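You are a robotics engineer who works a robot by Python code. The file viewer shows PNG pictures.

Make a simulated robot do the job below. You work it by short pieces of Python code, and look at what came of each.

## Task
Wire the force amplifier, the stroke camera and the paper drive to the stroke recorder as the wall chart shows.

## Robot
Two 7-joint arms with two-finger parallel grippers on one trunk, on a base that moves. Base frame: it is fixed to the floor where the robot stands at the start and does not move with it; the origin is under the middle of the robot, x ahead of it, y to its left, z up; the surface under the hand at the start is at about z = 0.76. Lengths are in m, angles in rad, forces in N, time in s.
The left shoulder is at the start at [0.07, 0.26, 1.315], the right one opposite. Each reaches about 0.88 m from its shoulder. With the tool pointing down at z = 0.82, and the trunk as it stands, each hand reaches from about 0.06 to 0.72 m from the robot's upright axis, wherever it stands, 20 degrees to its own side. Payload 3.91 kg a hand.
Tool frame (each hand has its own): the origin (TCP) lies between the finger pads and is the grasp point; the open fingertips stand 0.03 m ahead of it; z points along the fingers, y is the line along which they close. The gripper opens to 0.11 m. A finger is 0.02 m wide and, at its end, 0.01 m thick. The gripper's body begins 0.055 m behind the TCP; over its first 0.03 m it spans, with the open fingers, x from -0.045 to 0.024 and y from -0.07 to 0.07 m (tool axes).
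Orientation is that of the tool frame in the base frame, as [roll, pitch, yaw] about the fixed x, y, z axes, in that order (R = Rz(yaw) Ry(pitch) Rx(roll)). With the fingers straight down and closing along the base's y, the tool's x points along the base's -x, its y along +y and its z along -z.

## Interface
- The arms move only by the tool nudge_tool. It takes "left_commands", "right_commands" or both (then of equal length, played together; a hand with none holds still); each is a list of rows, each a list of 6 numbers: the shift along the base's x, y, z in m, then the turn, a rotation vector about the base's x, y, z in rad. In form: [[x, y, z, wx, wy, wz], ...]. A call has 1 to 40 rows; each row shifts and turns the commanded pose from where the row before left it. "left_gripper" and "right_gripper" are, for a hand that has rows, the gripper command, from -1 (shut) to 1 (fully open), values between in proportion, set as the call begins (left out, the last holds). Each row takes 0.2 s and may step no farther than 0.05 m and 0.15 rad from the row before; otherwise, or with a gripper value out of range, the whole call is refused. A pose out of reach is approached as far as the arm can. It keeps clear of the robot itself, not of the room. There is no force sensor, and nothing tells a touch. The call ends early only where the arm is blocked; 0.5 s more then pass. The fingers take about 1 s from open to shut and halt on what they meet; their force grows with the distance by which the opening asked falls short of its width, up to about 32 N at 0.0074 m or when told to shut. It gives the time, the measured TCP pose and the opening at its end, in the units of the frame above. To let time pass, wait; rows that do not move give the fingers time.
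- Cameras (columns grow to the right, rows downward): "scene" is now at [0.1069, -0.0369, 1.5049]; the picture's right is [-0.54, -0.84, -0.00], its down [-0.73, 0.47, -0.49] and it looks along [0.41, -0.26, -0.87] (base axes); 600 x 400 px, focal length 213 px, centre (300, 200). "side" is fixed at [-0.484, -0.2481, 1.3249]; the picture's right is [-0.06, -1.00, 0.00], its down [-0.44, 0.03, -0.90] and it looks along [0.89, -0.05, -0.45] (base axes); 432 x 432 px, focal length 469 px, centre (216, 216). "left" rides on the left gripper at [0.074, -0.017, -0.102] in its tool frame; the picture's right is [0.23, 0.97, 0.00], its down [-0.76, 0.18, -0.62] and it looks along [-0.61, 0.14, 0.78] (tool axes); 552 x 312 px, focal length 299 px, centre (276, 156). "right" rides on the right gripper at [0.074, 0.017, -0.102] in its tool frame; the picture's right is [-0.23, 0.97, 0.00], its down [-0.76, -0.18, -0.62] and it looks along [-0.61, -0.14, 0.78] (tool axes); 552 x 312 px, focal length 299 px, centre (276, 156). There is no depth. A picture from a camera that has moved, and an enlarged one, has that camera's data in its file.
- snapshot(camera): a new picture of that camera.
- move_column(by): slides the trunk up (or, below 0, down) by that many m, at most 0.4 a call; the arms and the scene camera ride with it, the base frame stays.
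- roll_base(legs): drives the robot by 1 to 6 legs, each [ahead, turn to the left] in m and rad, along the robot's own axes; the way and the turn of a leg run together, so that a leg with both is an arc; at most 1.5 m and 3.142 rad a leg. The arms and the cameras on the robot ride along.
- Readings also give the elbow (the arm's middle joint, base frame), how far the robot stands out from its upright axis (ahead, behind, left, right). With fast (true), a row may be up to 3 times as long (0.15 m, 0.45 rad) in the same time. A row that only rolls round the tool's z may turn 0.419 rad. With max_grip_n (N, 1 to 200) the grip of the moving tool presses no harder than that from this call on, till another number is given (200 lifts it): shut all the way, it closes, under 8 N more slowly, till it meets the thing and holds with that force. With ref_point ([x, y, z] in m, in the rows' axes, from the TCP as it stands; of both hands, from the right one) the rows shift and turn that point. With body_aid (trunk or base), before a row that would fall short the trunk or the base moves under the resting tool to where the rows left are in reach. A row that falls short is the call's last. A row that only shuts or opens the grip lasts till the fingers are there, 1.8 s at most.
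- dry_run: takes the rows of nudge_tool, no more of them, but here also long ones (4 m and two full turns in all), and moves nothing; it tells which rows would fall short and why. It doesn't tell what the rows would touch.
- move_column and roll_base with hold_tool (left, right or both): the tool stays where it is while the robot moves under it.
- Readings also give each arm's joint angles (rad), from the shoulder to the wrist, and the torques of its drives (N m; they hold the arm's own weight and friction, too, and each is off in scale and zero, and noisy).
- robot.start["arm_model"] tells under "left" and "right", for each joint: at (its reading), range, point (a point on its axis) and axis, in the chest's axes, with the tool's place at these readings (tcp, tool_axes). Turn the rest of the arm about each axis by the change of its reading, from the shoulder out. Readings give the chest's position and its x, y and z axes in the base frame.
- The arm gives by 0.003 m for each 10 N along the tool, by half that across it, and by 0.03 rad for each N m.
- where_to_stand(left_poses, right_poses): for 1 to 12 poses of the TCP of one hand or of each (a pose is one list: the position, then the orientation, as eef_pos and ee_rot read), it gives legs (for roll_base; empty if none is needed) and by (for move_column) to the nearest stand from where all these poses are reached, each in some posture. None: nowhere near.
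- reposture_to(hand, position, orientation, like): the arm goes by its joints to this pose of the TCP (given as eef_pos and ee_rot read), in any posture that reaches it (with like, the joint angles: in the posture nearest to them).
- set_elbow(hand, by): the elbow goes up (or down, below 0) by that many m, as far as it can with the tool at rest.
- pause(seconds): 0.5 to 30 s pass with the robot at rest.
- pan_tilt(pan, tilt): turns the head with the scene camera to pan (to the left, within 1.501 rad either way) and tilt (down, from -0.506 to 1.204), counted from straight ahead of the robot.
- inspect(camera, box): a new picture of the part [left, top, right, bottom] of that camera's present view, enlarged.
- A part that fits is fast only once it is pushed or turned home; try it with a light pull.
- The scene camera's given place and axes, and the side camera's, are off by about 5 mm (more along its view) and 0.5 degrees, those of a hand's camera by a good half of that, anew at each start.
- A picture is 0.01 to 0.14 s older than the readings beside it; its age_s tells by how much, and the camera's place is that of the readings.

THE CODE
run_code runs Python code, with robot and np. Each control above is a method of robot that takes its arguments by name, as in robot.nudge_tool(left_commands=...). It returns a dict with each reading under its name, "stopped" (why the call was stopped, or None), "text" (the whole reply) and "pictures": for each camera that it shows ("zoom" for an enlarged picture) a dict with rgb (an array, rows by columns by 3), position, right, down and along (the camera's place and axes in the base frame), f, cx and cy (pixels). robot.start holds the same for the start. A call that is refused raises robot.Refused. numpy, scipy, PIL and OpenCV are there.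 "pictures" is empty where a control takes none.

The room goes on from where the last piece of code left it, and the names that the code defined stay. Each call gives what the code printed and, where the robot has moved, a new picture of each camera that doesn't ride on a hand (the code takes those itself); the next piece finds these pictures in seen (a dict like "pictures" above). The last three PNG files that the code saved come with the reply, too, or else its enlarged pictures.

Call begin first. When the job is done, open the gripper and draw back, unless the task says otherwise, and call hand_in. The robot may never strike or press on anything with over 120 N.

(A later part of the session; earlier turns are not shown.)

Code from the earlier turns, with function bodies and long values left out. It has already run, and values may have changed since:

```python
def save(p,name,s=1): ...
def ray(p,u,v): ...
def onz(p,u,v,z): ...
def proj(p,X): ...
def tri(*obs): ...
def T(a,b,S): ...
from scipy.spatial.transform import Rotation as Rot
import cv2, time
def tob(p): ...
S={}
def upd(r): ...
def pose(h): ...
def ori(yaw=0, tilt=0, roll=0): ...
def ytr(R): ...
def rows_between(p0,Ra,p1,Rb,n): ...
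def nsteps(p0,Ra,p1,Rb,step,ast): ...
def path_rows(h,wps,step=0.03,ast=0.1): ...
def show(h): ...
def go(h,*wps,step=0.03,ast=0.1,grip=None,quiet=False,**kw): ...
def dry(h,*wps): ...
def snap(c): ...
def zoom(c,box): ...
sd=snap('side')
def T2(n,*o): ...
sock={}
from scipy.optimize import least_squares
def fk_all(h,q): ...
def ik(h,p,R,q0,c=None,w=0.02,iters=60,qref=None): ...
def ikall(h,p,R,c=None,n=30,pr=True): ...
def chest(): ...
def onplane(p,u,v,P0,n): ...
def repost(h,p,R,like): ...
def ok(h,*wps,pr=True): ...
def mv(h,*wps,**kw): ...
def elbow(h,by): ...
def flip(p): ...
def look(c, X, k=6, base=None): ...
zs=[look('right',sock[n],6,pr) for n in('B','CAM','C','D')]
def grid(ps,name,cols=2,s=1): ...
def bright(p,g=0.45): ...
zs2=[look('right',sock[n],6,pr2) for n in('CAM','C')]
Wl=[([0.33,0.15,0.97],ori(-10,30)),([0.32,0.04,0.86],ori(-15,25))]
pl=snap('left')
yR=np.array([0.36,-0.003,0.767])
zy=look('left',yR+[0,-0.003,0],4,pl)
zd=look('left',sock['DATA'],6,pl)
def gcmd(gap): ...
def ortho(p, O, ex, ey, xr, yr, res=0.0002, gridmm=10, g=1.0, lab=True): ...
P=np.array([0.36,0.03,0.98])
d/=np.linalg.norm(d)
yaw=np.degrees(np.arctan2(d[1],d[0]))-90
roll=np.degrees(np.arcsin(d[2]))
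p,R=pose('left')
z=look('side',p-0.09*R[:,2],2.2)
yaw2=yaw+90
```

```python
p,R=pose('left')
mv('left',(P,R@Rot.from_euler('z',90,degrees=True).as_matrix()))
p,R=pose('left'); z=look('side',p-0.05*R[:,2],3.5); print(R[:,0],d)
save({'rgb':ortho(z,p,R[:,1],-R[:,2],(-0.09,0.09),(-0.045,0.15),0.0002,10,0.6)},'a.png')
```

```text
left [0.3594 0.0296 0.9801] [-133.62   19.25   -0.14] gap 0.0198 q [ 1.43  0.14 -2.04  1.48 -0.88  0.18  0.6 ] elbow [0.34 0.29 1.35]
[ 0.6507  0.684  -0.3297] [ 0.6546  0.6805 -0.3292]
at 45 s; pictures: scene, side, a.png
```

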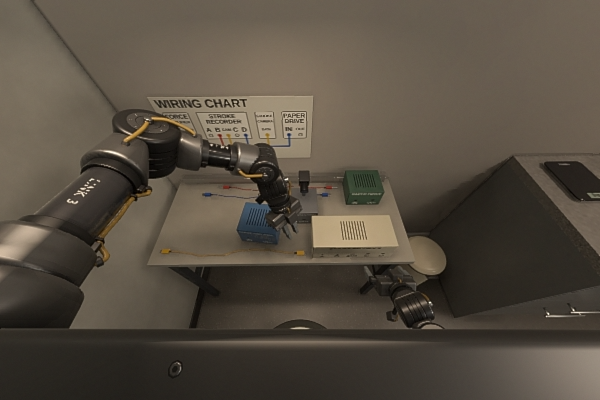

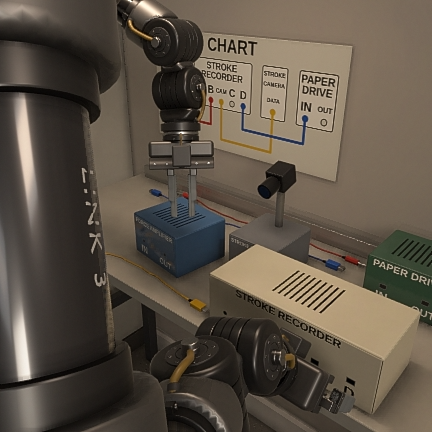

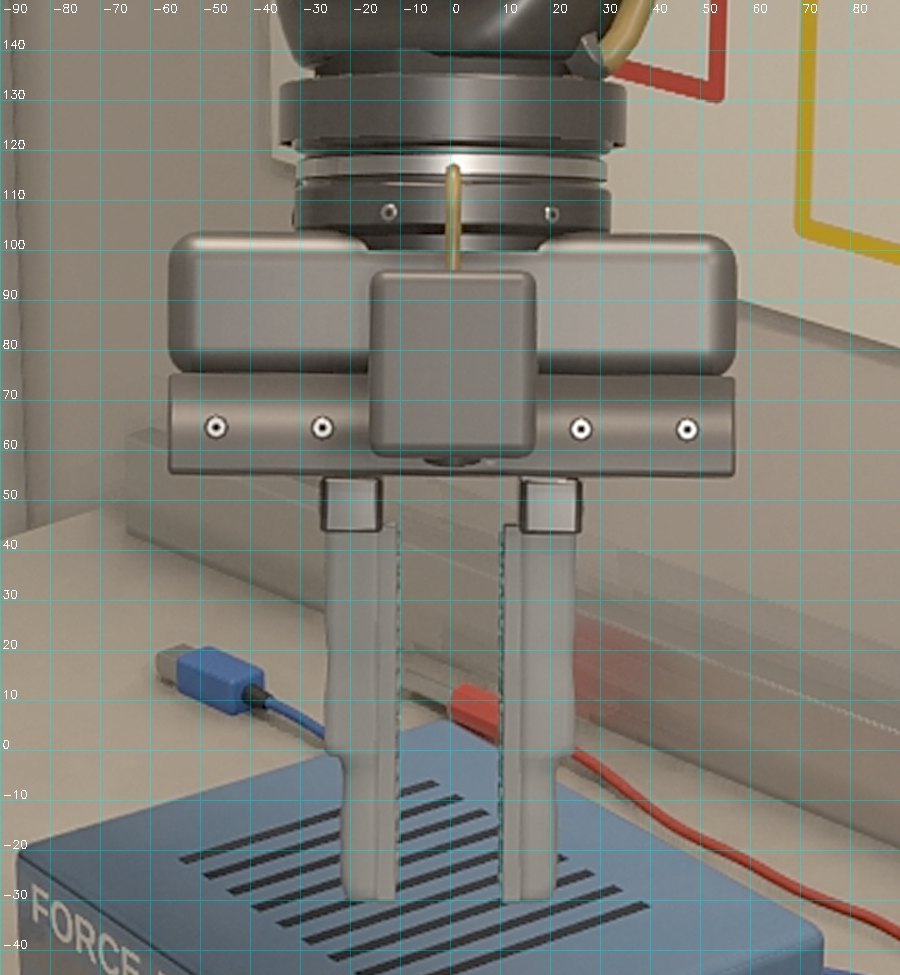

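```python
r=repost('left',[0.37,0.30,0.98],ori(20,10),[0.1,0.3,-0.2,1.8,0,-1.6,0.6])
Wl=[([0.367,0.52,0.88],ori(90,8)),([0.367,0.555,0.79],ori(90,8))]
print(ok('left',*Wl))
Wr=[([0.27,-0.25,0.96],ori(0,25)),([0.33,-0.10,0.96],ori(-45,10)),([0.36,0.0,0.93],ori(-90,5)),([0.36,0.0,0.79],ori(-90,5))]
print(ok('right',*Wr))
for cu in(-0.1,-0.03):
  c=np.array([cu,0,1.415]);print(cu); ikall('right',[0.36,0.0,0.79],ori(-90,5),c,n=20)
```

```text
aim [ 0.14  0.14 -0.1   1.93  0.24 -1.91  0.22] 4.2821855717717765e-16 0.09923434855105184 [0.0538 0.3109 1.0492]
Traceback (most recent call last):
  File "code22", line 2, in <module>
    r=repost('left',[0.37,0.30,0.98],ori(20,10),[0.1,0.3,-0.2,1.8,0,-1.6,0.6])
  File "code11", line 5, in repost
    r=upd(robot.reposture_to(hand=h,position=list(map(float,Bm@np.array(p))),orientation=list(map(float,Rot.from_matrix(Bm@R).as_euler('xyz'))),like=list(map(float,q))))
          ~~~~~~~~~~~~~~~~~~^^^^^^^^^^^^^^^^^^^^^^^^^^^^^^^^^^^^^^^^^^^^^^^^^^^^^^^^^^^^^^^^^^^^^^^^^^^^^^^^^^^^^^^^^^^^^^^^^^^^^^^^^^^^^^^^^^^^^^^^^^^^^^^^^^^^^^^^^^^^
Refused: it found no way there; nothing moved
at 45 s; pictures: scene, side
```

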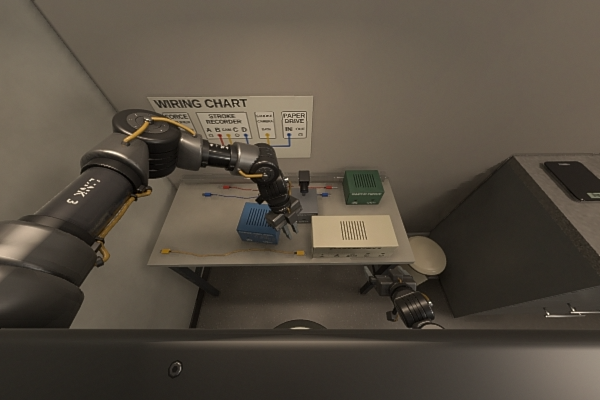

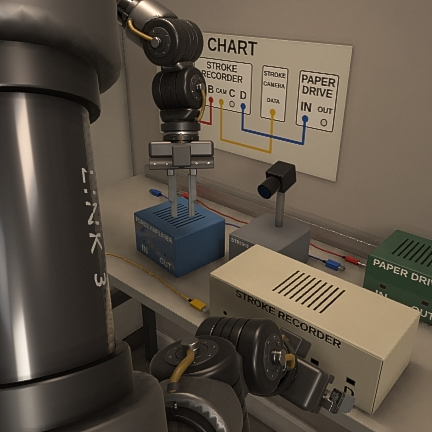

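```python
mv('left',([0.36,0.15,1.04],ori(-80,20)),([0.38,0.24,1.05],ori(-30,30)))
r=repost('left',[0.40,0.26,1.03],ori(0,30),[0.1,0.4,-0.4,2.1,0,-1.6,0.5])
```

```text
left [0.3811 0.2391 1.0491] [-29.9   29.91   0.13] gap 0.0198 q [ 1.39  0.89 -1.88  2.15 -0.76 -0.63  2.04] elbow [0.23 0.53 1.36]
aim [ 0.11  0.15 -0.24  2.09  0.44 -1.67 -0.16] 5.548256307040221e-16 0.3387862291954762 [0.0427 0.311  1.0464]
left [0.4    0.2599 1.0308] [-0.11 29.85 -0.18] gap 0.0198 q [ 0.1   0.13 -0.2   2.1   0.39 -1.67 -0.15] elbow [0.04 0.3  1.04]
at 53 s; pictures: scene, side
```

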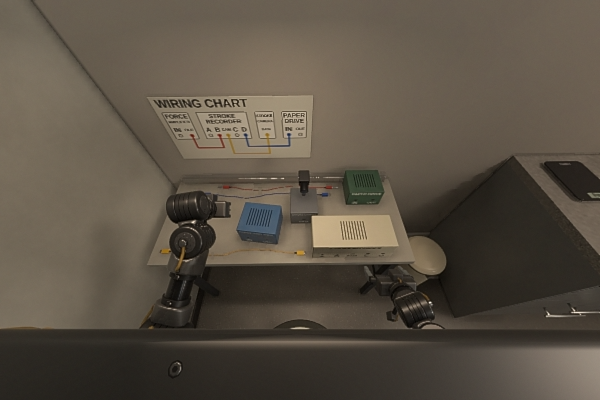

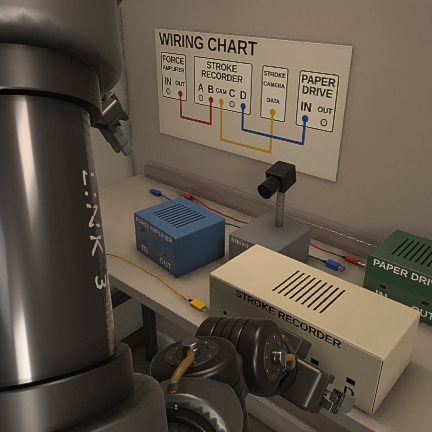

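```python
from scipy import ndimage as ndi
KIND={'A':'o','B':'o','OUT':'o','AIN':'o','CAM':'h','DATA':'h','C':'u','D':'u','PIN':'u','POUT':'u'}
SIZE={'o':(0.0072,0.0072),'h':(0.0140,0.0054),'u':(0.0126,0.0086)}
FYAW={n:0.0 for n in KIND}; FYAW['OUT']=FYAW['AIN']=-7.5
def faceaxes(n):
    a=np.radians(FYAW[n]); ein=np.array([np.cos(a),np.sin(a),0]); er=np.array([np.sin(a),-np.cos(a),0]); return ein,er,np.array([0,0,1.])
def sample(p,X,ch=None):
    d=X-p['position']; z=d@p['along']
    U=p['cx']+p['f']*(d@p['right'])/z-0.5; V=p['cy']+p['f']*(d@p['down'])/z-0.5
    g=p['rgb'].astype(float).mean(2) if ch is None else ch
    return ndi.map_coordinates(g,[V,U],order=1,mode='nearest')
def det_sock(z,n,X0=None,rng=0.009):
    X0=np.array(sock[n] if X0 is None else X0); ein,er,ez=faceaxes(n); k=KIND[n]; w,h=SIZE[k]
    res=0.0001; L=rng+0.012; a=np.arange(-L,L+res/2,res); A,Bb=np.meshgrid(a,a)
    G=np.log(sample(z,X0+A[...,None]*er+Bb[...,None]*ez)+8)
    t=np.arange(-0.010,0.010+res/2,res); TA,TB=np.meshgrid(t,t)
    sdist=(np.hypot(TA,TB)-w/2) if k=='o' else np.maximum(np.abs(TA)-w/2,np.abs(TB)-h/2)
    mi=(sdist<0)&(sdist>-0.0012); mo=(sdist>0)&(sdist<0.0008)
    ker=mo/mo.sum()-mi/mi.sum()
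    sc=cv2.filter2D(G,-1,ker); sc[(np.abs(A)>rng)|(np.abs(Bb)>rng)]=-9
    i,j=np.unravel_index(sc.argmax(),sc.shape); c=np.array([a[j],a[i]])
    s=np.arange(-0.0009,0.0009,0.00002)
    if k=='o': dirs=[(np.array([np.cos(x),np.sin(x)]),w/2*np.array([np.cos(x),np.sin(x)]),0) for x in np.linspace(0,2*np.pi,40,endpoint=False)]
    else:
        dirs=[]
        for q in np.linspace(-0.7,0.7,10):
            dirs+=[(np.array([1.,0]),np.array([w/2,q*h/2]),0),(np.array([-1.,0]),np.array([-w/2,q*h/2]),1),(np.array([0,1.]),np.array([q*w/2,h/2]),2),(np.array([0,-1.]),np.array([q*w/2,-h/2]),3)]
    pts=[];side=[];st=[]
    for nn,p0,sdx in dirs:
        P2=c+p0+s[:,None]*nn; pr_=sample(z,X0+P2[:,:1]*er+P2[:,1:]*ez)
        g=ndi.gaussian_filter1d(pr_,4,order=1); m=g.argmax(); pts.append(P2[m]); side.append(sdx); st.append(g[m])
    pts=np.array(pts); side=np.array(side)
    if k=='o':
        f=lambda x:np.hypot(pts[:,0]-x[0],pts[:,1]-x[1])-x[2]
        o=least_squares(f,[*c,w/2],loss='cauchy',f_scale=1e-4); c=o.x[:2]; ww=hh=2*o.x[2]; rms=np.median(np.abs(o.fun))
    else:
        e=[np.median(pts[side==0,0]),np.median(pts[side==1,0]),np.median(pts[side==2,1]),np.median(pts[side==3,1])]
        c=np.array([(e[0]+e[1])/2,(e[2]+e[3])/2]); ww,hh=e[0]-e[1],e[2]-e[3]
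        rms=np.median(np.abs(np.r_[pts[side==0,0]-e[0],pts[side==1,0]-e[1],pts[side==2,1]-e[2],pts[side==3,1]-e[3]]))
    X=X0+c[0]*er+c[1]*ez
    dist=(X-z['position'])@z['along']
    return dict(n=n,X=X,uv=proj(z,X),w=ww,h=hh,rms=rms,score=sc.max(),dist=dist,z=z)
def pd_(d): print(d['n'],d['X'],'w %.2f h %.2f rms %.3f sc %.2f dist %.4f'%(d['w']*1e3,d['h']*1e3,d['rms']*1e3,d['score'],d['dist']))
for z,n in zip(zs+zs2+[zd],['B','CAM','C','D','CAM','C','DATA']): pd_(det_sock(z,n))
```

```text
B [ 0.3389 -0.1512  0.8058] w 7.32 h 7.32 rms 0.038 sc 1.73 dist 0.1858
CAM [ 0.3395 -0.2104  0.806 ] w 13.08 h 5.61 rms 0.010 sc 1.58 dist 0.1948
C [ 0.3401 -0.2697  0.8061] w 12.86 h 8.93 rms 0.000 sc 1.87 dist 0.2038
D [ 0.3401 -0.3291  0.8063] w 13.20 h 8.99 rms 0.120 sc 0.55 dist 0.2123
CAM [ 0.3395 -0.2104  0.8063] w 13.09 h 5.56 rms 0.010 sc 1.68 dist 0.1793
C [ 0.3401 -0.2694  0.8065] w 12.78 h 8.88 rms 0.010 sc 1.77 dist 0.1882
DATA [ 0.4994 -0.0185  0.8084] w 13.57 h 5.57 rms 0.030 sc 0.82 dist 0.3130
at 53 s; pictures: none, as the robot has not moved
```

```python
SIZE['h']=(0.0132,0.0055); SIZE['u']=(0.0127,0.0088)
VIEWS=[]
def collect(h,names,pr=True):
    base=snap(h); p,R=pose(h); obs=[]
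    for n in names:
        u,v=proj(base,sock[n]); 
        if (sock[n]-base['position'])@base['along']<0.05: continue
        if not(12<u<540 and 12<v<215): continue
        z=look(h,sock[n],6,base); d=det_sock(z,n)
        good=d['rms']<0.00007 and d['score']>0.35 and abs(d['w']/SIZE[KIND[n]][0]-1)<0.08 and abs(d['h']/SIZE[KIND[n]][1]-1)<0.1
        if pr: print('  ',good,end=' '); pd_(d)
        if good: obs.append(d)
    VIEWS.append(dict(h=h,p=p,R=R,base=base,obs=obs,q=np.array(S[h+'_joint angles']),chest=chest()))
    return obs
rec=['A','B','CAM','C','D']
first=True
for p,R in [([0.26,-0.31,0.85],ori(5,40)),([0.29,-0.30,0.85],ori(0,12)),([0.27,-0.30,0.84],ori(35,30)),([0.29,-0.21,0.84],ori(0,15)),([0.25,-0.20,0.84],ori(0,40)),([0.27,-0.14,0.85],ori(-25,20)),([0.29,-0.13,0.86],ori(0,10))]:
    if ok('right',(p,R)):
        go('right',(p,R)); collect('right',rec)
save(flip(VIEWS[-1]['base']),'a.png'); save(flip(VIEWS[-1]['base']),'b.png');save(flip(VIEWS[-1]['base']),'c.png')
```

```text
right [ 0.2599 -0.3111  0.8498] [ 5.2  39.88  0.2 ] gap 0.1098 q [-0.36  0.59 -0.44  1.88  0.09 -0.7   0.58] elbow [-0.12 -0.46  1.1 ]
   True B [ 0.3389 -0.1531  0.807 ] w 7.26 h 7.26 rms 0.041 sc 1.51 dist 0.2041
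   False CAM [ 0.3395 -0.2092  0.8084] w 12.93 h 5.14 rms 0.330 sc 0.09 dist 0.2073
   True C [ 0.3401 -0.2701  0.8072] w 12.75 h 8.82 rms 0.010 sc 1.68 dist 0.2114
   True D [ 0.3401 -0.3287  0.8075] w 12.68 h 8.80 rms 0.010 sc 1.80 dist 0.2145
right [ 0.2908 -0.3035  0.8497] [-0.02 12.15 -0.03] gap 0.1098 q [ 0.02  0.4  -0.13  1.72 -1.29 -1.2   1.48] elbow [ 0.   -0.4   1.06]
   False CAM [ 0.3395 -0.202   0.7961] w 12.96 h 5.21 rms 0.270 sc 0.06 dist 0.1856
   True C [ 0.3401 -0.2704  0.8075] w 12.81 h 8.86 rms 0.020 sc 1.65 dist 0.1885
   True D [ 0.3401 -0.3292  0.8083] w 12.72 h 8.85 rms 0.020 sc 1.42 dist 0.1963
right [ 0.2704 -0.2985  0.841 ] [34.93 29.91  0.08] gap 0.1098 q [-0.19  0.63 -0.28  1.79 -0.68 -0.65  0.61] elbow [-0.06 -0.48  1.1 ]
   False A [ 0.3388 -0.0877  0.8122] w 7.42 h 7.42 rms 0.438 sc 0.09 dist 0.2818
   True B [ 0.3389 -0.1506  0.8068] w 7.33 h 7.33 rms 0.036 sc 1.46 dist 0.2580
   True CAM [ 0.3395 -0.2098  0.807 ] w 13.18 h 5.58 rms 0.020 sc 1.77 dist 0.2341
   True C [ 0.3401 -0.269   0.8071] w 12.92 h 8.88 rms 0.020 sc 1.72 dist 0.2101
   False D [ 0.3401 -0.328   0.8076] w 12.36 h 8.95 rms 0.110 sc 0.84 dist 0.1857
right [ 0.2899 -0.2104  0.8377] [ 0.34 15.13  0.03] gap 0.1098 q [-0.06  0.27 -0.33  1.77 -0.62 -1.33  1.01] elbow [-0.02 -0.35  1.05]
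   True A [ 0.3388 -0.0914  0.8057] w 7.31 h 7.31 rms 0.039 sc 1.34 dist 0.1693
   True B [ 0.3389 -0.1503  0.8062] w 7.25 h 7.25 rms 0.042 sc 1.95 dist 0.1772
   True CAM [ 0.3395 -0.209   0.8063] w 12.95 h 5.55 rms 0.030 sc 1.54 dist 0.1855
   True C [ 0.3401 -0.2677  0.8065] w 12.67 h 8.83 rms 0.010 sc 1.55 dist 0.1939
   False D [ 0.3401 -0.3291  0.811 ] w 12.49 h 8.75 rms 0.235 sc 0.10 dist 0.1996
right [ 0.2488 -0.2003  0.8412] [-0.07 39.53  0.2 ] gap 0.1098 q [ 0.14  0.59 -1.46  1.83  0.96 -0.96  0.61] elbow [ 0.02 -0.44  1.09]
   False A [ 0.3388 -0.0914  0.8078] w 7.38 h 7.38 rms 0.134 sc 0.50 dist 0.2065
   True B [ 0.3389 -0.1504  0.808 ] w 7.29 h 7.29 rms 0.037 sc 1.25 dist 0.2149
   True CAM [ 0.3395 -0.2094  0.8082] w 12.99 h 5.55 rms 0.020 sc 1.69 dist 0.2237
   True C [ 0.3401 -0.2684  0.8084] w 12.76 h 8.86 rms 0.020 sc 1.98 dist 0.2325
   False D [ 0.3401 -0.3272  0.8082] w 12.82 h 8.68 rms 0.370 sc 0.18 dist 0.2408
right [ 0.2703 -0.1391  0.8509] [-25.14  20.34  -0.25] gap 0.1098 q [ 0.25  0.3  -1.34  1.72  1.14 -1.54  0.63] elbow [ 0.07 -0.34  1.06]
   False A [ 0.3388 -0.081   0.8021] w 6.89 h 6.89 rms 0.384 sc 0.13 dist 0.1727
   True B [ 0.3389 -0.1488  0.8079] w 7.22 h 7.22 rms 0.032 sc 1.88 dist 0.2029
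   True CAM [ 0.3395 -0.2076  0.808 ] w 12.87 h 5.56 rms 0.030 sc 1.40 dist 0.2319
   True C [ 0.3401 -0.2663  0.8082] w 12.64 h 8.86 rms 0.030 sc 1.35 dist 0.2608
   True D [ 0.3401 -0.3244  0.8087] w 12.50 h 8.82 rms 0.040 sc 1.23 dist 0.2889
right [ 0.2886 -0.1295  0.8583] [0.38 9.91 0.26] gap 0.1098 q [ 0.01  0.11 -0.68  1.75  0.66 -1.55  0.02] elbow [-0.   -0.28  1.04]
   True A [ 0.3388 -0.0894  0.8082] w 7.20 h 7.20 rms 0.038 sc 1.93 dist 0.1915
   True B [ 0.3389 -0.1477  0.8088] w 7.18 h 7.18 rms 0.037 sc 1.36 dist 0.1989
   False CAM [ 0.3395 -0.2063  0.809 ] w 13.45 h 5.52 rms 0.080 sc 0.71 dist 0.2070
   True C [ 0.3401 -0.2636  0.8092] w 13.49 h 8.76 rms 0.020 sc 0.95 dist 0.2148
   True D [ 0.3401 -0.3215  0.8099] w 12.40 h 8.73 rms 0.020 sc 1.20 dist 0.2220
at 64 s; pictures: scene, side, a.png, b.png, c.png
```

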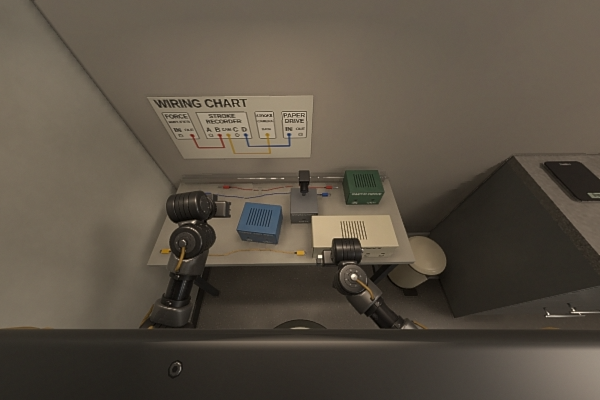

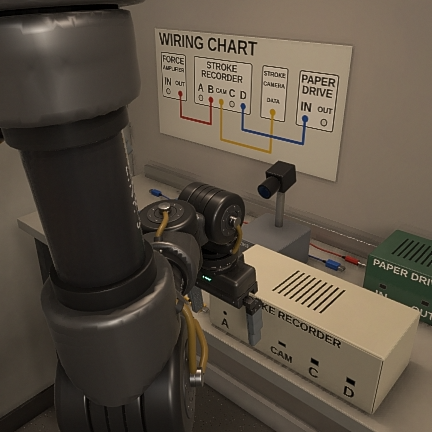

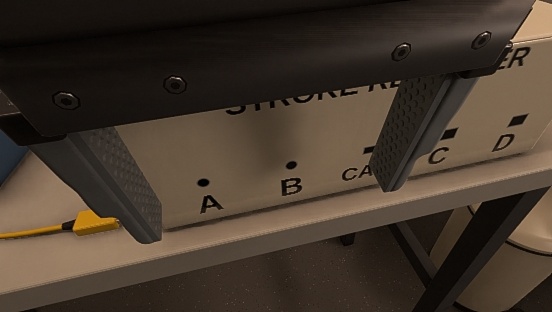

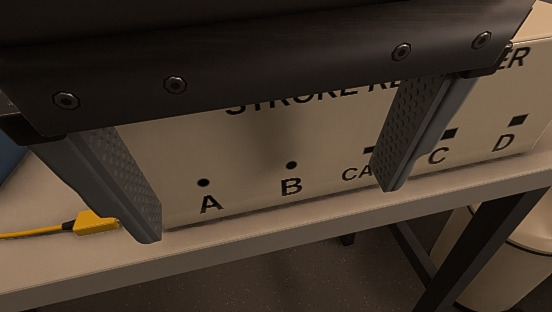

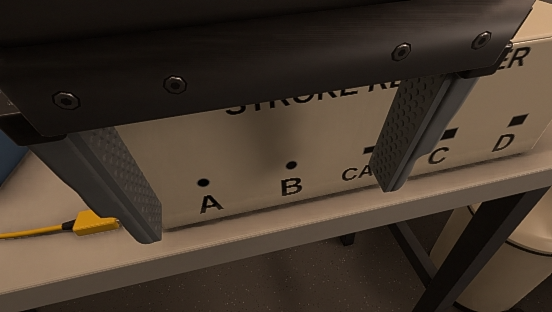

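```python
VIEWS[-1]['obs']=[o for o in VIEWS[-1]['obs'] if o['n']!='C']
mv('right',([0.27,-0.36,0.88],ori(0,25)))
names=['A','B','CAM','C','DATA','OUT','AIN']
for p,R in [([0.35,0.20,0.92],ori(0,20)),([0.34,0.17,0.85],ori(-5,15)),([0.31,0.16,0.84],ori(-20,40)),([0.33,0.07,0.85],ori(0,15)),([0.28,0.0,0.84],ori(0,40)),([0.27,0.03,0.85],ori(-35,25)),([0.27,-0.05,0.85],ori(-15,15)),([0.31,0.05,0.85],ori(15,25))]:
    if ok('left',(p,R)):
        go('left',(p,R),grip=1.0); collect('left',names)
for nm in 'abc': save(flip(VIEWS[-1]['base']),nm+'.png',1 if nm=='a' else 0.1)
```

```text
right [ 0.2691 -0.3585  0.8811] [-0.16 25.27 -0.08] gap 0.1098 q [-0.24  0.1   0.43  1.94 -0.99 -1.16  0.66] elbow [-0.09 -0.31  1.04]
left [0.349  0.2005 0.9198] [ 0.2  20.05  0.41] gap 0.1093 q [ 0.01  0.16 -0.44  1.91  0.41 -1.54  0.06] elbow [0.   0.31 1.04]
   True DATA [ 0.4994 -0.014   0.8109] w 12.86 h 5.52 rms 0.030 sc 1.06 dist 0.2773
   True OUT [0.4008 0.1367 0.8143] w 7.12 h 7.12 rms 0.031 sc 0.59 dist 0.2155
   True AIN [0.4106 0.2126 0.8145] w 7.13 h 7.13 rms 0.033 sc 0.64 dist 0.2349
left [0.3408 0.1686 0.8516] [-5.16 15.36 -0.2 ] gap 0.1093 q [-0.02  0.02 -0.35  1.69  0.32 -1.4  -0.06] elbow [-0.01  0.26  1.04]
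   False DATA [ 0.4994 -0.0179  0.7969] w 13.35 h 5.79 rms 0.155 sc 0.10 dist 0.2732
   True OUT [0.4006 0.135  0.8107] w 7.14 h 7.14 rms 0.040 sc 0.60 dist 0.1963
   True AIN [0.4104 0.211  0.8107] w 7.14 h 7.14 rms 0.037 sc 0.56 dist 0.2093
left [0.3092 0.1602 0.8393] [-20.09  39.48  -0.03] gap 0.1093 q [-0.29 -0.05 -0.08  1.76 -0.18 -0.81 -0.13] elbow [-0.11  0.24  1.04]
   True DATA [ 0.4994 -0.0177  0.8077] w 12.98 h 5.59 rms 0.030 sc 1.14 dist 0.3502
   True OUT [0.4005 0.1342 0.8081] w 7.21 h 7.21 rms 0.028 sc 1.61 dist 0.2255
   False AIN [0.4098 0.2063 0.8009] w 7.47 h 7.47 rms 0.321 sc 0.09 dist 0.2216
left [0.3289 0.0698 0.8503] [-0.02 15.41 -0.25] gap 0.1093 q [ 0.08 -0.12 -0.68  1.51  1.02 -1.32 -0.34] elbow [0.03 0.19 1.05]
   False DATA [ 0.4994 -0.0104  0.7974] w 13.35 h 5.38 rms 0.205 sc 0.21 dist 0.2817
   True OUT [0.3999 0.13   0.8102] w 7.13 h 7.13 rms 0.038 sc 0.60 dist 0.2144
   False AIN [0.4103 0.2104 0.8147] w 6.94 h 6.94 rms 0.359 sc 0.05 dist 0.2310
left [ 0.2839 -0.0016  0.8412] [ 0.19 39.94  0.25] gap 0.1093 q [-0.08 -0.13 -0.96  1.45  1.   -0.72 -0.04] elbow [-0.04  0.19  1.05]
   True A [ 0.3388 -0.0892  0.808 ] w 7.14 h 7.14 rms 0.053 sc 1.48 dist 0.1739
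   True DATA [ 0.4994 -0.0208  0.808 ] w 13.03 h 5.54 rms 0.030 sc 1.74 dist 0.3391
   False OUT [0.4004 0.1339 0.8003] w 6.77 h 6.77 rms 0.470 sc 0.11 dist 0.2675
   True AIN [0.4096 0.205  0.8089] w 7.22 h 7.22 rms 0.037 sc 0.71 dist 0.2849
left [0.2683 0.0336 0.8492] [-34.76  24.98  -0.19] gap 0.1093 q [-0.13  0.04 -0.64  1.75  0.14 -1.18 -0.12] elbow [-0.05  0.26  1.03]
   True A [ 0.3388 -0.0902  0.8065] w 7.25 h 7.25 rms 0.040 sc 1.46 dist 0.2502
   False B [ 0.3389 -0.1488  0.8067] w 7.23 h 7.23 rms 0.074 sc 0.64 dist 0.2730
   False CAM [ 0.3395 -0.2154  0.7987] w 12.74 h 5.43 rms 0.320 sc 0.05 dist 0.3030
   False C [ 0.3401 -0.2639  0.8013] w 12.26 h 8.86 rms 0.230 sc 0.22 dist 0.3211
   False DATA [ 0.4994 -0.0221  0.8062] w 13.13 h 6.44 rms 0.040 sc 0.50 dist 0.3528
   True OUT [0.3998 0.1292 0.8068] w 7.24 h 7.24 rms 0.037 sc 1.62 dist 0.2139
left [ 0.2698 -0.0518  0.8494] [-15.18  14.78  -0.14] gap 0.1093 q [ 0.14 -0.1  -1.07  1.46  0.69 -1.4   0.12] elbow [0.04 0.19 1.05]
   True A [ 0.3388 -0.0915  0.8077] w 7.20 h 7.20 rms 0.036 sc 1.67 dist 0.2091
   True B [ 0.3389 -0.1498  0.808 ] w 7.19 h 7.19 rms 0.037 sc 1.38 dist 0.2132
   False CAM [ 0.3395 -0.2     0.8088] w 12.78 h 4.97 rms 0.350 sc 0.05 dist 0.2168
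   True OUT [0.3993 0.1255 0.8079] w 7.22 h 7.22 rms 0.033 sc 0.55 dist 0.2417
left [0.3108 0.0506 0.8499] [14.96 25.27 -0.08] gap 0.1093 q [ 0.24  0.05 -1.24  1.48  1.14 -1.35  0.36] elbow [0.07 0.25 1.05]
   False DATA [ 0.4994 -0.0165  0.7976] w 13.16 h 6.06 rms 0.130 sc 0.17 dist 0.2796
   True OUT [0.4    0.1306 0.8097] w 7.21 h 7.21 rms 0.031 sc 0.59 dist 0.2467
   True AIN [0.4099 0.2072 0.8097] w 7.21 h 7.21 rms 0.036 sc 0.53 dist 0.2825
at 80 s; pictures: scene, side, a.png, b.png, c.png
```

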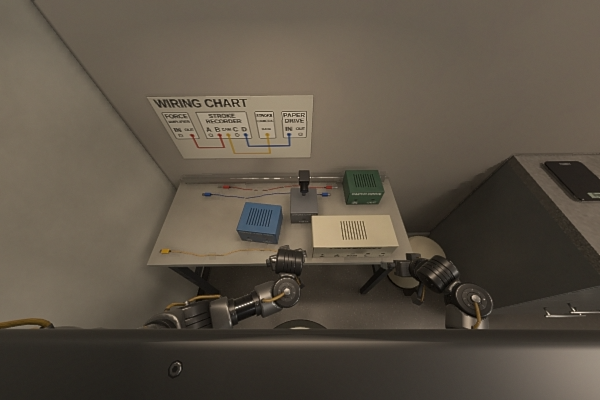

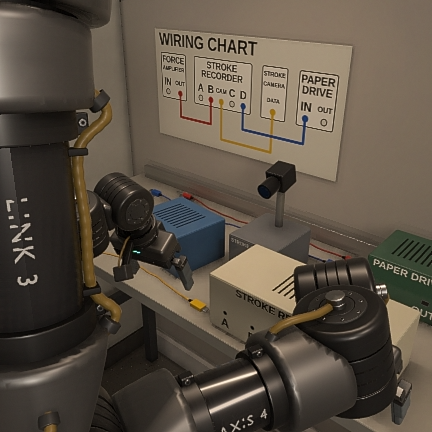

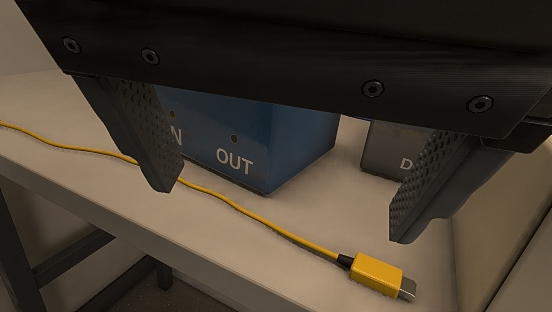

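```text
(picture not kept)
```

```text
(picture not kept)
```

```python
def corr_pic(pic,p,R,x):
    # apply a mount error x (shift, rotvec; tool axes) to a picture taken with tool pose p,R
    q=dict(pic); dR=Rot.from_rotvec(R@x[3:6]).as_matrix()
    q['position']=pic['position']+R@x[:3]
    for k in('right','down','along'): q[k]=dR@pic[k]
    return q
def BA(pr=True):
    names=sorted({o['n'] for v in VIEWS for o in v['obs']}); V=[v for v in VIEWS if v['obs']]
    nl=len(names); kinds='ohu'
    x0=np.r_[np.zeros(12),np.concatenate([sock[n] for n in names]),[SIZE[k][0] for k in kinds],np.zeros(6*len(V))]
    def f(x,parts=False):
        L={n:x[12+3*i:15+3*i] for i,n in enumerate(names)}; sz=dict(zip(kinds,x[12+3*nl:15+3*nl])); rs=[];rp=[];rz=[]
        for i,v in enumerate(V):
            m=x[:6] if v['h']=='left' else x[6:12]; e=x[15+3*nl+6*i:21+3*nl+6*i]
            dR=Rot.from_rotvec(e[3:]).as_matrix()
            for o in v['obs']:
                z=corr_pic(o['z'],v['p'],v['R'],m)
                z['position']=v['p']+e[:3]+dR@(z['position']-v['p'])
                for k in('right','down','along'): z[k]=dR@z[k]
                rp+=list((proj(z,L[o['n']])-o['uv'])/0.7)
                dist=(L[o['n']]-z['position'])@z['along']
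                rz.append((o['w']*dist/o['dist']-sz[KIND[o['n']]])/0.00006)
            rs+=list(e[:3]/0.0007)+list(e[3:]/0.002)
        for m in(x[:6],x[6:12]): rs+=list(m[:3]/0.003)+list(m[3:]/0.005)
        if parts: return np.array(rp),np.array(rz),np.array(rs)
        return np.r_[rp,rz,rs]
    o=least_squares(f,x0,x_scale=0.001,loss='soft_l1',f_scale=2.5)
    x=o.x; cov=np.linalg.inv(o.jac.T@o.jac); sg=np.sqrt(np.diag(cov))
    if pr:
        print('left',x[:6]*1e3,sg[:6]*1e3); print('right',x[6:12]*1e3,sg[6:12]*1e3)
        for i,n in enumerate(names): print(n,x[12+3*i:15+3*i],sg[12+3*i:15+3*i]*1e3)
        print('sizes',x[12+3*nl:15+3*nl]*1e3); print([np.sqrt((a**2).mean()) for a in f(x,True)])
        print((x[15+3*nl:].reshape(-1,6)*1e3).round(1))
    return {'left':x[:6],'right':x[6:12]},{n:x[12+3*i:15+3*i] for i,n in enumerate(names)}
MNT,LM=BA()
```

```text
left [ 4.4518  0.4161 -3.4268 -2.2472  1.6307  0.0892] [1.1075 1.0179 1.208  2.3703 3.2937 2.2603]
right [ 2.6362 -2.4108 -2.4585 -1.5492  2.3921  2.0145] [0.9538 1.1288 1.1907 2.7017 2.8557 2.5026]
A [ 0.3402 -0.0911  0.8049] [0.7325 0.8875 1.1691]
AIN [0.4134 0.2149 0.806 ] [0.9349 1.127  1.3284]
B [ 0.3405 -0.1517  0.8051] [0.6799 0.9027 1.1338]
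C [ 0.3406 -0.2723  0.8057] [0.7246 0.9707 1.1432]
CAM [ 0.3405 -0.2122  0.8054] [0.6805 0.9402 1.1268]
D [ 0.3409 -0.3324  0.8059] [0.821  1.0347 1.182 ]
DATA [ 0.5017 -0.0197  0.8057] [1.0217 1.0454 1.287 ]
OUT [0.4031 0.1349 0.8058] [0.8069 1.0129 1.2074]
sizes [ 7.4883 13.307  13.005 ]
[np.float64(0.1672255749159919), np.float64(0.6198292122111634), np.float64(0.5163995011441124)]
[[-0.7 -0.4  0.6 -1.9 -0.1  0.8]
 [ 1.   0.2 -0.8  0.9 -0.  -0.7]
 [ 0.4  0.1 -0.8  0.2  0.3 -0.6]
 [ 0.3 -0.2  0.9  0.3 -0.4 -0.7]
 [-0.2  0.2 -0.8 -1.   0.6  0.7]
 [ 0.2  0.2  0.3  0.1 -0.2  1.1]
 [-0.7 -0.1  0.4  0.5  0.1 -1.8]
 [-0.3 -0.2 -0.3 -0.7  0.1 -0.2]
 [-0.2  0.1 -0.5  0.1  0.3 -0. ]
 [-0.  -0.1  0.5  0.3 -0.1 -0.3]
 [-0.1  0.1 -0.2 -0.   0.1  0.1]
 [ 0.   0.2  0.1 -0.6  0.2  0. ]
 [ 0.5  0.3  0.7  0.3 -0.8  0.3]
 [-0.4  0.1  0.3  0.6 -0.3  0.6]
 [ 0.3 -0.5 -0.3  0.1  0.1 -0.6]]
at 80 s; pictures: none, as the robot has not moved
```

```python
def cpic(h,pic):
    p,R=pose(h); return corr_pic(pic,p,R,MNT[h])
def hsnap(h): return cpic(h,snap(h))
def hlook(h,X,k=6,base=None):
    if base is None: base=hsnap(h)
    return cpic(h,look(h,X,k,base))
def draw(p,segs,col=(0,255,0),s=2,g=0.6,im=None):
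    if im is None:
        im=cv2.resize(np.ascontiguousarray(bright(p,g)['rgb']),None,fx=s,fy=s,interpolation=cv2.INTER_CUBIC)
    for a,b in segs:
        A=(proj(p,a)*s-0.5)*16; Bq=(proj(p,b)*s-0.5)*16
        cv2.line(im,tuple(int(v) for v in A),tuple(int(v) for v in Bq),col,1,cv2.LINE_AA,4)
    return im
def finger_segs(h):
    p,R=pose(h); g=S[h+'_finger_gap']; sg=[]
    for s in(-1,1):
        c=[p+R@np.array(v) for v in[(0.01,s*g/2,0.0),(0.01,s*g/2,0.03),(-0.01,s*g/2,0.03),(-0.01,s*g/2,0.0)]]
        sg+=[(c[0],c[1]),(c[1],c[2]),(c[2],c[3])]
    return sg
ims=[];FT={}
for h in('left','right'):
    p,R=pose(h); g=S[h+'_finger_gap']
    for s in(1,-1):
        z=hlook(h,p+R@[0,s*g/2,0.026],5); FT[h,s]=z
        ims.append(draw(z,finger_segs(h),s=1.5))
grid(ims,'a.png')
```

```text
at 80 s; pictures: a.png
```

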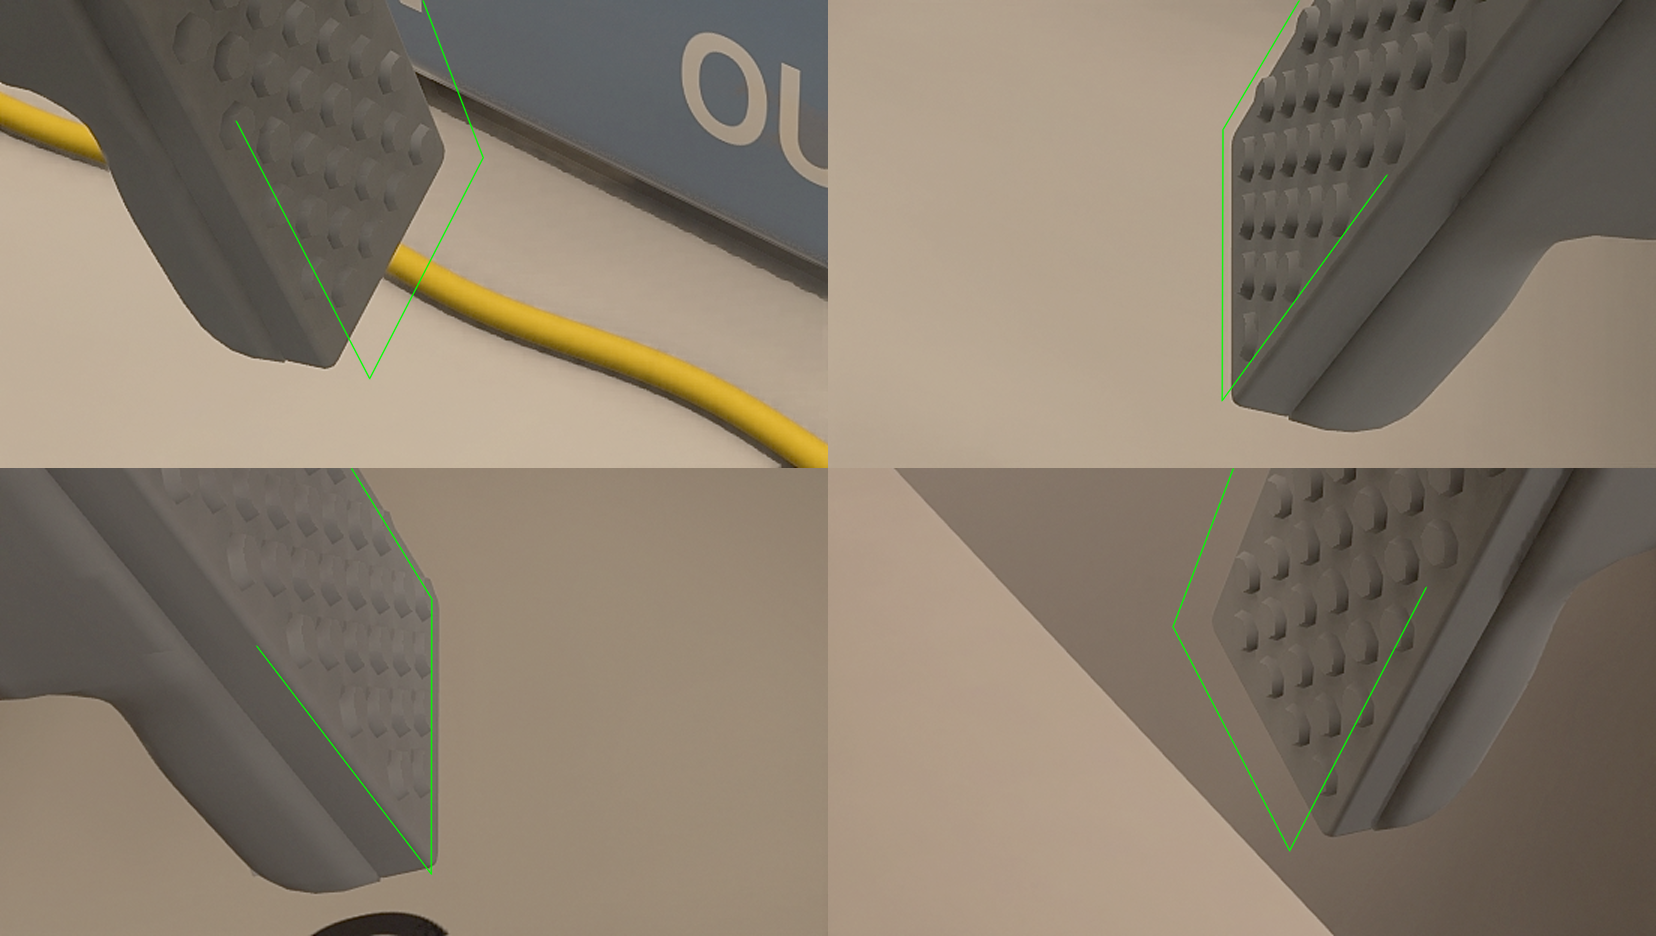

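```python
FOBS=[]
for (h,s),pts in {('left',1):[(332,371),(446,152)],('left',-1):[(404,405),(404,141)],('right',1):[(437,398),(439,130)],('right',-1):[(499,371),(383,153)]}.items():
    p,R=pose(h); z=FT[h,s]
    raw=corr_pic(z,p,R,-MNT[h])
    for xx,uv in zip((0.01,-0.01),pts): FOBS.append((h,raw,p,R,xx,s,(np.array(uv)+0.5)/1.5))
def BA(pr=True):
    names=sorted({o['n'] for v in VIEWS for o in v['obs']}); V=[v for v in VIEWS if v['obs']]
    nl=len(names); kinds='ohu'
    x0=np.r_[np.zeros(12),np.concatenate([sock[n] for n in names]),[SIZE[k][0] for k in kinds],np.zeros(6*len(V)),0.0556,0.03,0.01]
    def f(x,parts=False):
        L={n:x[12+3*i:15+3*i] for i,n in enumerate(names)}; sz=dict(zip(kinds,x[12+3*nl:15+3*nl])); rs=[];rp=[];rz=[];rf=[];rc=[]
        for i,v in enumerate(V):
            m=x[:6] if v['h']=='left' else x[6:12]; e=x[15+3*nl+6*i:21+3*nl+6*i]
            dR=Rot.from_rotvec(e[3:]).as_matrix()
            for o in v['obs']:
                z=corr_pic(o['z'],v['p'],v['R'],m)
                z['position']=v['p']+e[:3]+dR@(z['position']-v['p'])
                for k in('right','down','along'): z[k]=dR@z[k]
                rp+=list((proj(z,L[o['n']])-o['uv'])/0.4)
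                dist=(L[o['n']]-z['position'])@z['along']
                rz.append((o['w']*dist/o['dist']-sz[KIND[o['n']]])/0.00005)
            rs+=list(e[:3]/0.0006)+list(e[3:]/0.0015)
        for m in(x[:6],x[6:12]): rs+=list(m[:3]/0.003)+list(m[3:]/0.005)
        for h,raw,p,R,xx,s,uv in FOBS:
            z=corr_pic(raw,p,R,x[:6] if h=='left' else x[6:12])
            rf+=list((proj(z,p+R@[np.sign(xx)*x[-1],s*x[-3],x[-2]])-uv)/1.5)
        rc+=[(x[-3]-0.0556)/0.0003,(x[-2]-0.03)/0.0004,(x[-1]-0.01)/0.0003]
        for a,b in zip(rec[:-1],rec[1:]): rc.append((np.linalg.norm(L[a]-L[b])-0.06)/0.0001)
        for a,b,c in zip(rec[:-2],rec[1:-1],rec[2:]): rc+=list((L[a]+L[c]-2*L[b])/0.00005)
        rc+=[(L['A'][2]-L['D'][2])/0.0002,(L['OUT'][2]-L['AIN'][2])/0.0001]
        if parts: return np.array(rp),np.array(rz),np.array(rs),np.array(rf),np.array(rc)
        return np.r_[rp,rz,rs,rf,rc]
    o=least_squares(f,x0,x_scale=0.001,loss='soft_l1',f_scale=2.5)
    x=o.x; cov=np.linalg.inv(o.jac.T@o.jac); sg=np.sqrt(np.diag(cov))
    if pr:
        print('left',x[:6]*1e3,sg[:6]*1e3); print('right',x[6:12]*1e3,sg[6:12]*1e3)
        for i,n in enumerate(names): print(n,x[12+3*i:15+3*i],sg[12+3*i:15+3*i]*1e3)
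        print('sizes',x[12+3*nl:15+3*nl]*1e3,'finger',x[-3:]*1e3); print([round(np.sqrt((a**2).mean()),2) for a in f(x,True)])
        print('pose noise',x[15+3*nl:-3].reshape(-1,6).std(0)*1e3)
    return {'left':x[:6],'right':x[6:12]},{n:x[12+3*i:15+3*i] for i,n in enumerate(names)}
MNT,LM=BA()
d=LM['AIN']-LM['OUT']; print(np.linalg.norm(d),np.degrees(np.arctan2(-d[0],d[1]))); d=LM['A']-LM['D']; print(np.degrees(np.arctan2(-d[0],d[1])))
```

```text
left [ 3.0074 -0.4157 -2.1897 -1.3057  3.5796 -1.2364] [0.4212 0.2986 0.5401 1.4518 2.3321 1.2402]
right [ 2.3076 -1.1157 -1.4072 -3.2017  0.8982  1.7257] [0.3891 0.2917 0.5268 1.3157 2.1086 1.2906]
A [ 0.3396 -0.0905  0.8054] [0.4562 0.2192 0.4473]
AIN [0.4134 0.2133 0.8055] [0.5923 0.3713 0.4958]
B [ 0.3401 -0.1505  0.8055] [0.4394 0.2186 0.4425]
C [ 0.3409 -0.2705  0.8055] [0.4628 0.2368 0.4449]
CAM [ 0.3405 -0.2106  0.8055] [0.4418 0.2254 0.4416]
D [ 0.3414 -0.3305  0.8056] [0.5013 0.2562 0.454 ]
DATA [ 0.5014 -0.0199  0.8053] [0.7207 0.3131 0.6446]
OUT [0.4031 0.1338 0.8055] [0.5353 0.2761 0.4782]
sizes [ 7.4331 13.2326 12.9657] finger [55.7254 29.864   9.7002]
[np.float64(0.22), np.float64(1.02), np.float64(0.7), np.float64(0.56), np.float64(0.39)]
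pose noise [0.516  0.5662 0.6189 0.6427 0.3568 0.6033]
0.08012129227173728 -7.360715028596936
0.4105077905561417
at 80 s; pictures: none, as the robot has not moved
```

```python
sock.update(LM); FYAW.update({n:0.41 for n in rec}); FYAW['OUT']=FYAW['AIN']=-7.36
SIZE={'o':(0.00743,0.00743),'h':(0.01323,0.00565),'u':(0.01297,0.0090)}
yL=np.array([0.3671,0.5571,0.766]); YV=[]
mv('left',([0.29,0.10,0.88],ori(10,25)),([0.31,0.35,0.88],ori(20,25)),quiet=True)
for p,R in [([0.33,0.54,0.83],ori(10,35)),([0.36,0.52,0.83],ori(60,25)),([0.367,0.553,0.84],ori(90,8))]:
    if ok('left',(p,R)):
        go('left',(p,R)); YV.append(hlook('left',yL,3.5))
grid([bright(z,0.7) for z in YV],'a.png',2,1.4)
```

```text
left [0.3311 0.5406 0.8279] [10.38 35.01  0.36] gap 0.1093 q [ 0.02  0.13  0.86  1.37 -0.66 -0.85 -0.02] elbow [0.   0.33 1.04]
left [0.3596 0.5184 0.8311] [60.08 25.27  0.19] gap 0.1093 q [ 0.15  0.09  0.35  1.34  0.57 -1.11  0.14] elbow [0.06 0.31 1.05]
left [0.3679 0.5539 0.8386] [89.94  7.68 -0.09] gap 0.1093 q [ 0.41  0.19  0.48  1.03  0.74 -1.35  0.32] elbow [0.14 0.35 1.09]
at 89 s; pictures: scene, side, a.png
```

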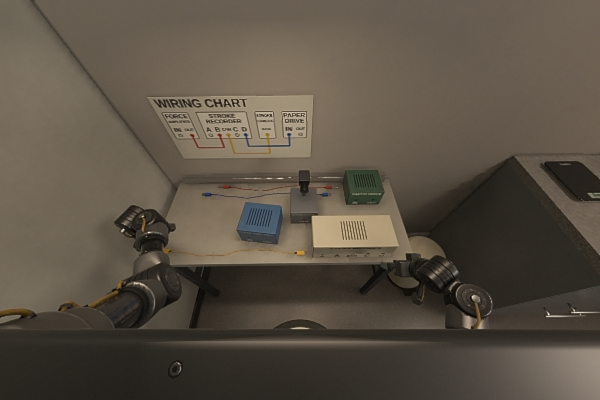

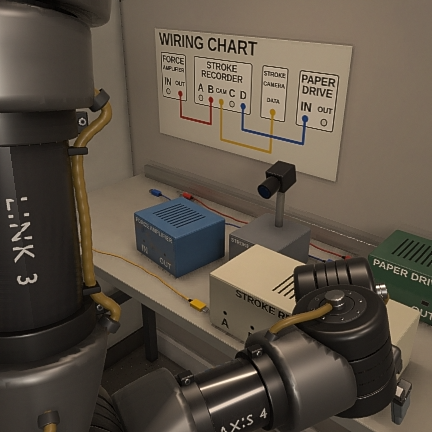

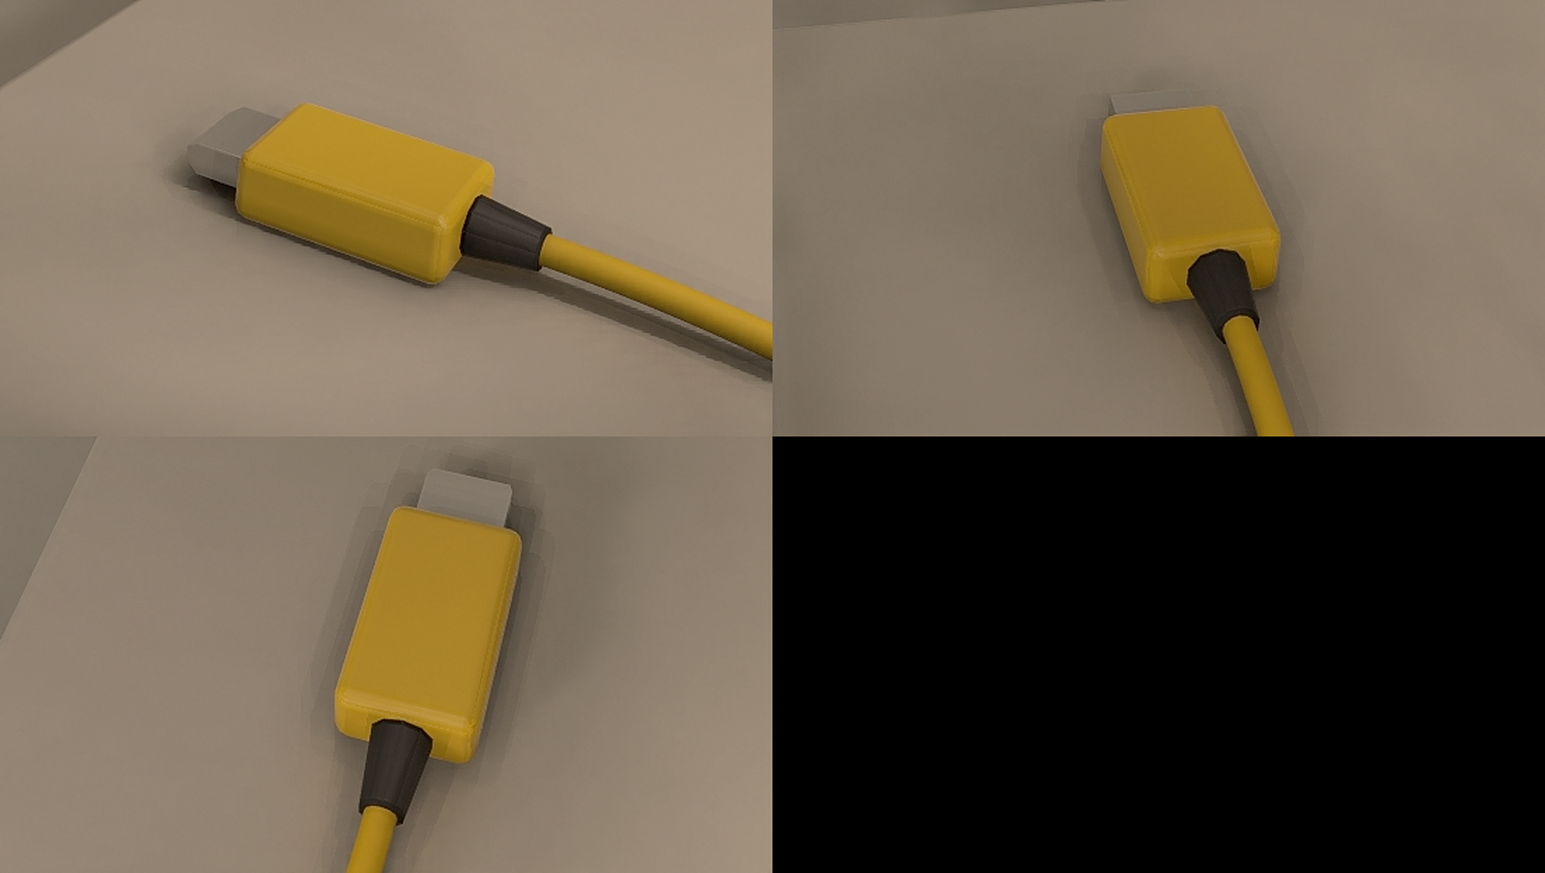

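```python
def cmask(p,col):
    im=p['rgb'].astype(float)+4; r,g,b=im[...,0],im[...,1],im[...,2]
    if col=='y': s=((r+g)/2-b)/((r+g)/2); t=0.52
    if col=='b': s=(b-r)/(b+r); t=0.17
    if col=='r': s=(r-g)/(r+g); t=0.33
    s=np.where(im.max(2)>30,s,0)
    return s,t
def outline(p,col,X=None,op=9):
    s,t=cmask(p,col); s=cv2.resize(cv2.GaussianBlur(s,(0,0),0.6),None,fx=3,fy=3,interpolation=cv2.INTER_LINEAR)
    m=(s>t).astype(np.uint8); m=cv2.morphologyEx(m,cv2.MORPH_OPEN,cv2.getStructuringElement(cv2.MORPH_ELLIPSE,(op,op)))
    n,lab,st,cen=cv2.connectedComponentsWithStats(m)
    if X is None: k=1+st[1:,4].argmax()
    else:
        uv=proj(p,X)*3; sc=st[1:,4]/(1+(np.linalg.norm(cen[1:]-uv,axis=1)/150)**4); k=1+sc.argmax()
    c=max(cv2.findContours((lab==k).astype(np.uint8),cv2.RETR_EXTERNAL,cv2.CHAIN_APPROX_NONE)[0],key=len)[:,0]
    return (c+0.5)/3
def projN(p,X):
    d=X-p['position']; z=d@p['along']
    return np.c_[p['cx']+p['f']*(d@p['right'])/z,p['cy']+p['f']*(d@p['down'])/z]
_ii=np.arange(120)+0.5; _ph=np.arccos(1-2*_ii/120); _th=np.pi*(1+5**.5)*_ii
SPH=np.vstack([np.c_[np.cos(_th)*np.sin(_ph),np.sin(_th)*np.sin(_ph),np.cos(_ph)],np.eye(3),-np.eye(3)])
SG=np.array([[a,b,c] for a in(-1,1) for b in(-1,1) for c in(-1,1)])
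def bodypts(dm,col):
    L,Wd,H,r=dm
    if col=='r':
        a=np.linspace(0,2*np.pi,48,endpoint=False); out=[]
        for s in(-1,1):
            for b in np.linspace(0,np.pi/2,5): out.append(np.c_[np.full(48,s*(L/2-r+r*np.sin(b))),(Wd/2-r+r*np.cos(b))*np.cos(a),(Wd/2-r+r*np.cos(b))*np.sin(a)])
        return np.vstack(out)
    return np.sign(SPH+1e-9)*(np.array([L,Wd,H])/2-r)+r*SPH if False else ((SG*(np.array([L,Wd,H])/2-r))[:,None]+r*SPH[None]).reshape(-1,3)
TH=np.linspace(0,2*np.pi,180,endpoint=False); DIRS=np.c_[np.cos(TH),np.sin(TH)]
def hullseg(p,X):
    uv=projN(p,X); return cv2.convexHull(uv.astype(np.float32))[:,0]
def Rplug(yaw,pitch=0,roll=0): return Rot.from_euler('ZYX',[yaw,pitch,roll],degrees=True).as_matrix()
def sdist_hull(uv,pts):
    hl=cv2.convexHull(uv.astype(np.float32),returnPoints=False)[:,0]; Hh=uv[hl]
    e=np.roll(Hh,-1,0)-Hh; ln=np.linalg.norm(e,axis=1); k=ln>1e-6; Hh=Hh[k]; e=e[k]/ln[k,None]
    nn=np.c_[e[:,1],-e[:,0]]
    if ((Hh.mean(0)-Hh)*nn).sum()>0: nn=-nn
    return (pts@nn.T-(Hh*nn).sum(1)).max(1)
def convex_pts(c,tol=0.7,n=160):
    d=sdist_hull(c,c); c=c[d>-tol]; return c[::max(1,len(c)//n)]
def fit_table(views,col,c0,yaw0,dm0,freedim=True,zfix=None,sig=0.0006):
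    cs=[convex_pts(outline(v,col,c0)) for v in views]; nv=len(views)
    def un(x): return x[:3],x[3]*1000,(x[4:8] if freedim else np.array(dm0))
    def f(x,fs):
        c,yw,dm=un(x); X=bodypts(dm,col)@Rplug(yw).T+c; r=[]
        for i,(v,o) in enumerate(zip(views,cs)):
            d=sdist_hull(projN(v,X+x[8+3*i:11+3*i]),o); r+=list(np.sign(d)*np.sqrt(np.log1p((d/fs)**2))*0.5)
        r+=list(x[8:]/sig)+list((x[4:8]-dm0)/0.003)
        if zfix is not None: r.append((c[2]-(dm[1] if col=='r' else dm[2])/2-zfix)/0.0004)
        return np.array(r)
    x=np.r_[c0,yaw0/1000,dm0,np.zeros(3*nv)]
    for fs in(30,5,0.8): x=least_squares(f,x,args=(fs,),x_scale=0.001,diff_step=None).x
    c,yw,dm=un(x); ims=[]
    for i,(v,o) in enumerate(zip(views,cs)):
        X=bodypts(dm,col)@Rplug(yw).T+c+x[8+3*i:11+3*i]
        print('   med',np.median(np.abs(sdist_hull(projN(v,X),o))).round(2),'off',x[8+3*i:11+3*i]*1e3)
    print('centre',c,'yaw %.2f'%yw,'dims',dm*1e3,'table %.4f'%(c[2]-(dm[1] if col=='r' else dm[2])/2))
    return c,yw,dm,x[8:].reshape(-1,3)
c,yw,dm,off=fit_table(YV,'y',yL,90,[0.03,0.02,0.0105,0.0015])
zy_c=corr_pic(zy,*[(np.array([0.3216,0.039,0.8614])),ori(-14.81,24.98,0.34)],MNT['left'])
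fit_table([zy_c],'y',yR,-90,dm,False)
```

```text
med 0.15 off [-0.1813  0.0885  0.8446]
   med 0.15 off [ 0.4007 -0.456  -0.4733]
   med 0.21 off [-0.2207  0.3672 -0.3716]
centre [0.3719 0.5621 0.765 ] yaw 89.11 dims [29.7927 17.7732 10.068   1.7698] table 0.7600
   med 0.18 off [-0.0004  0.0008 -0.0004]
centre [ 0.3616 -0.0023  0.7657] yaw -91.04 dims [29.7927 17.7732 10.068   1.7698] table 0.7607
at 89 s; pictures: none, as the robot has not moved
```

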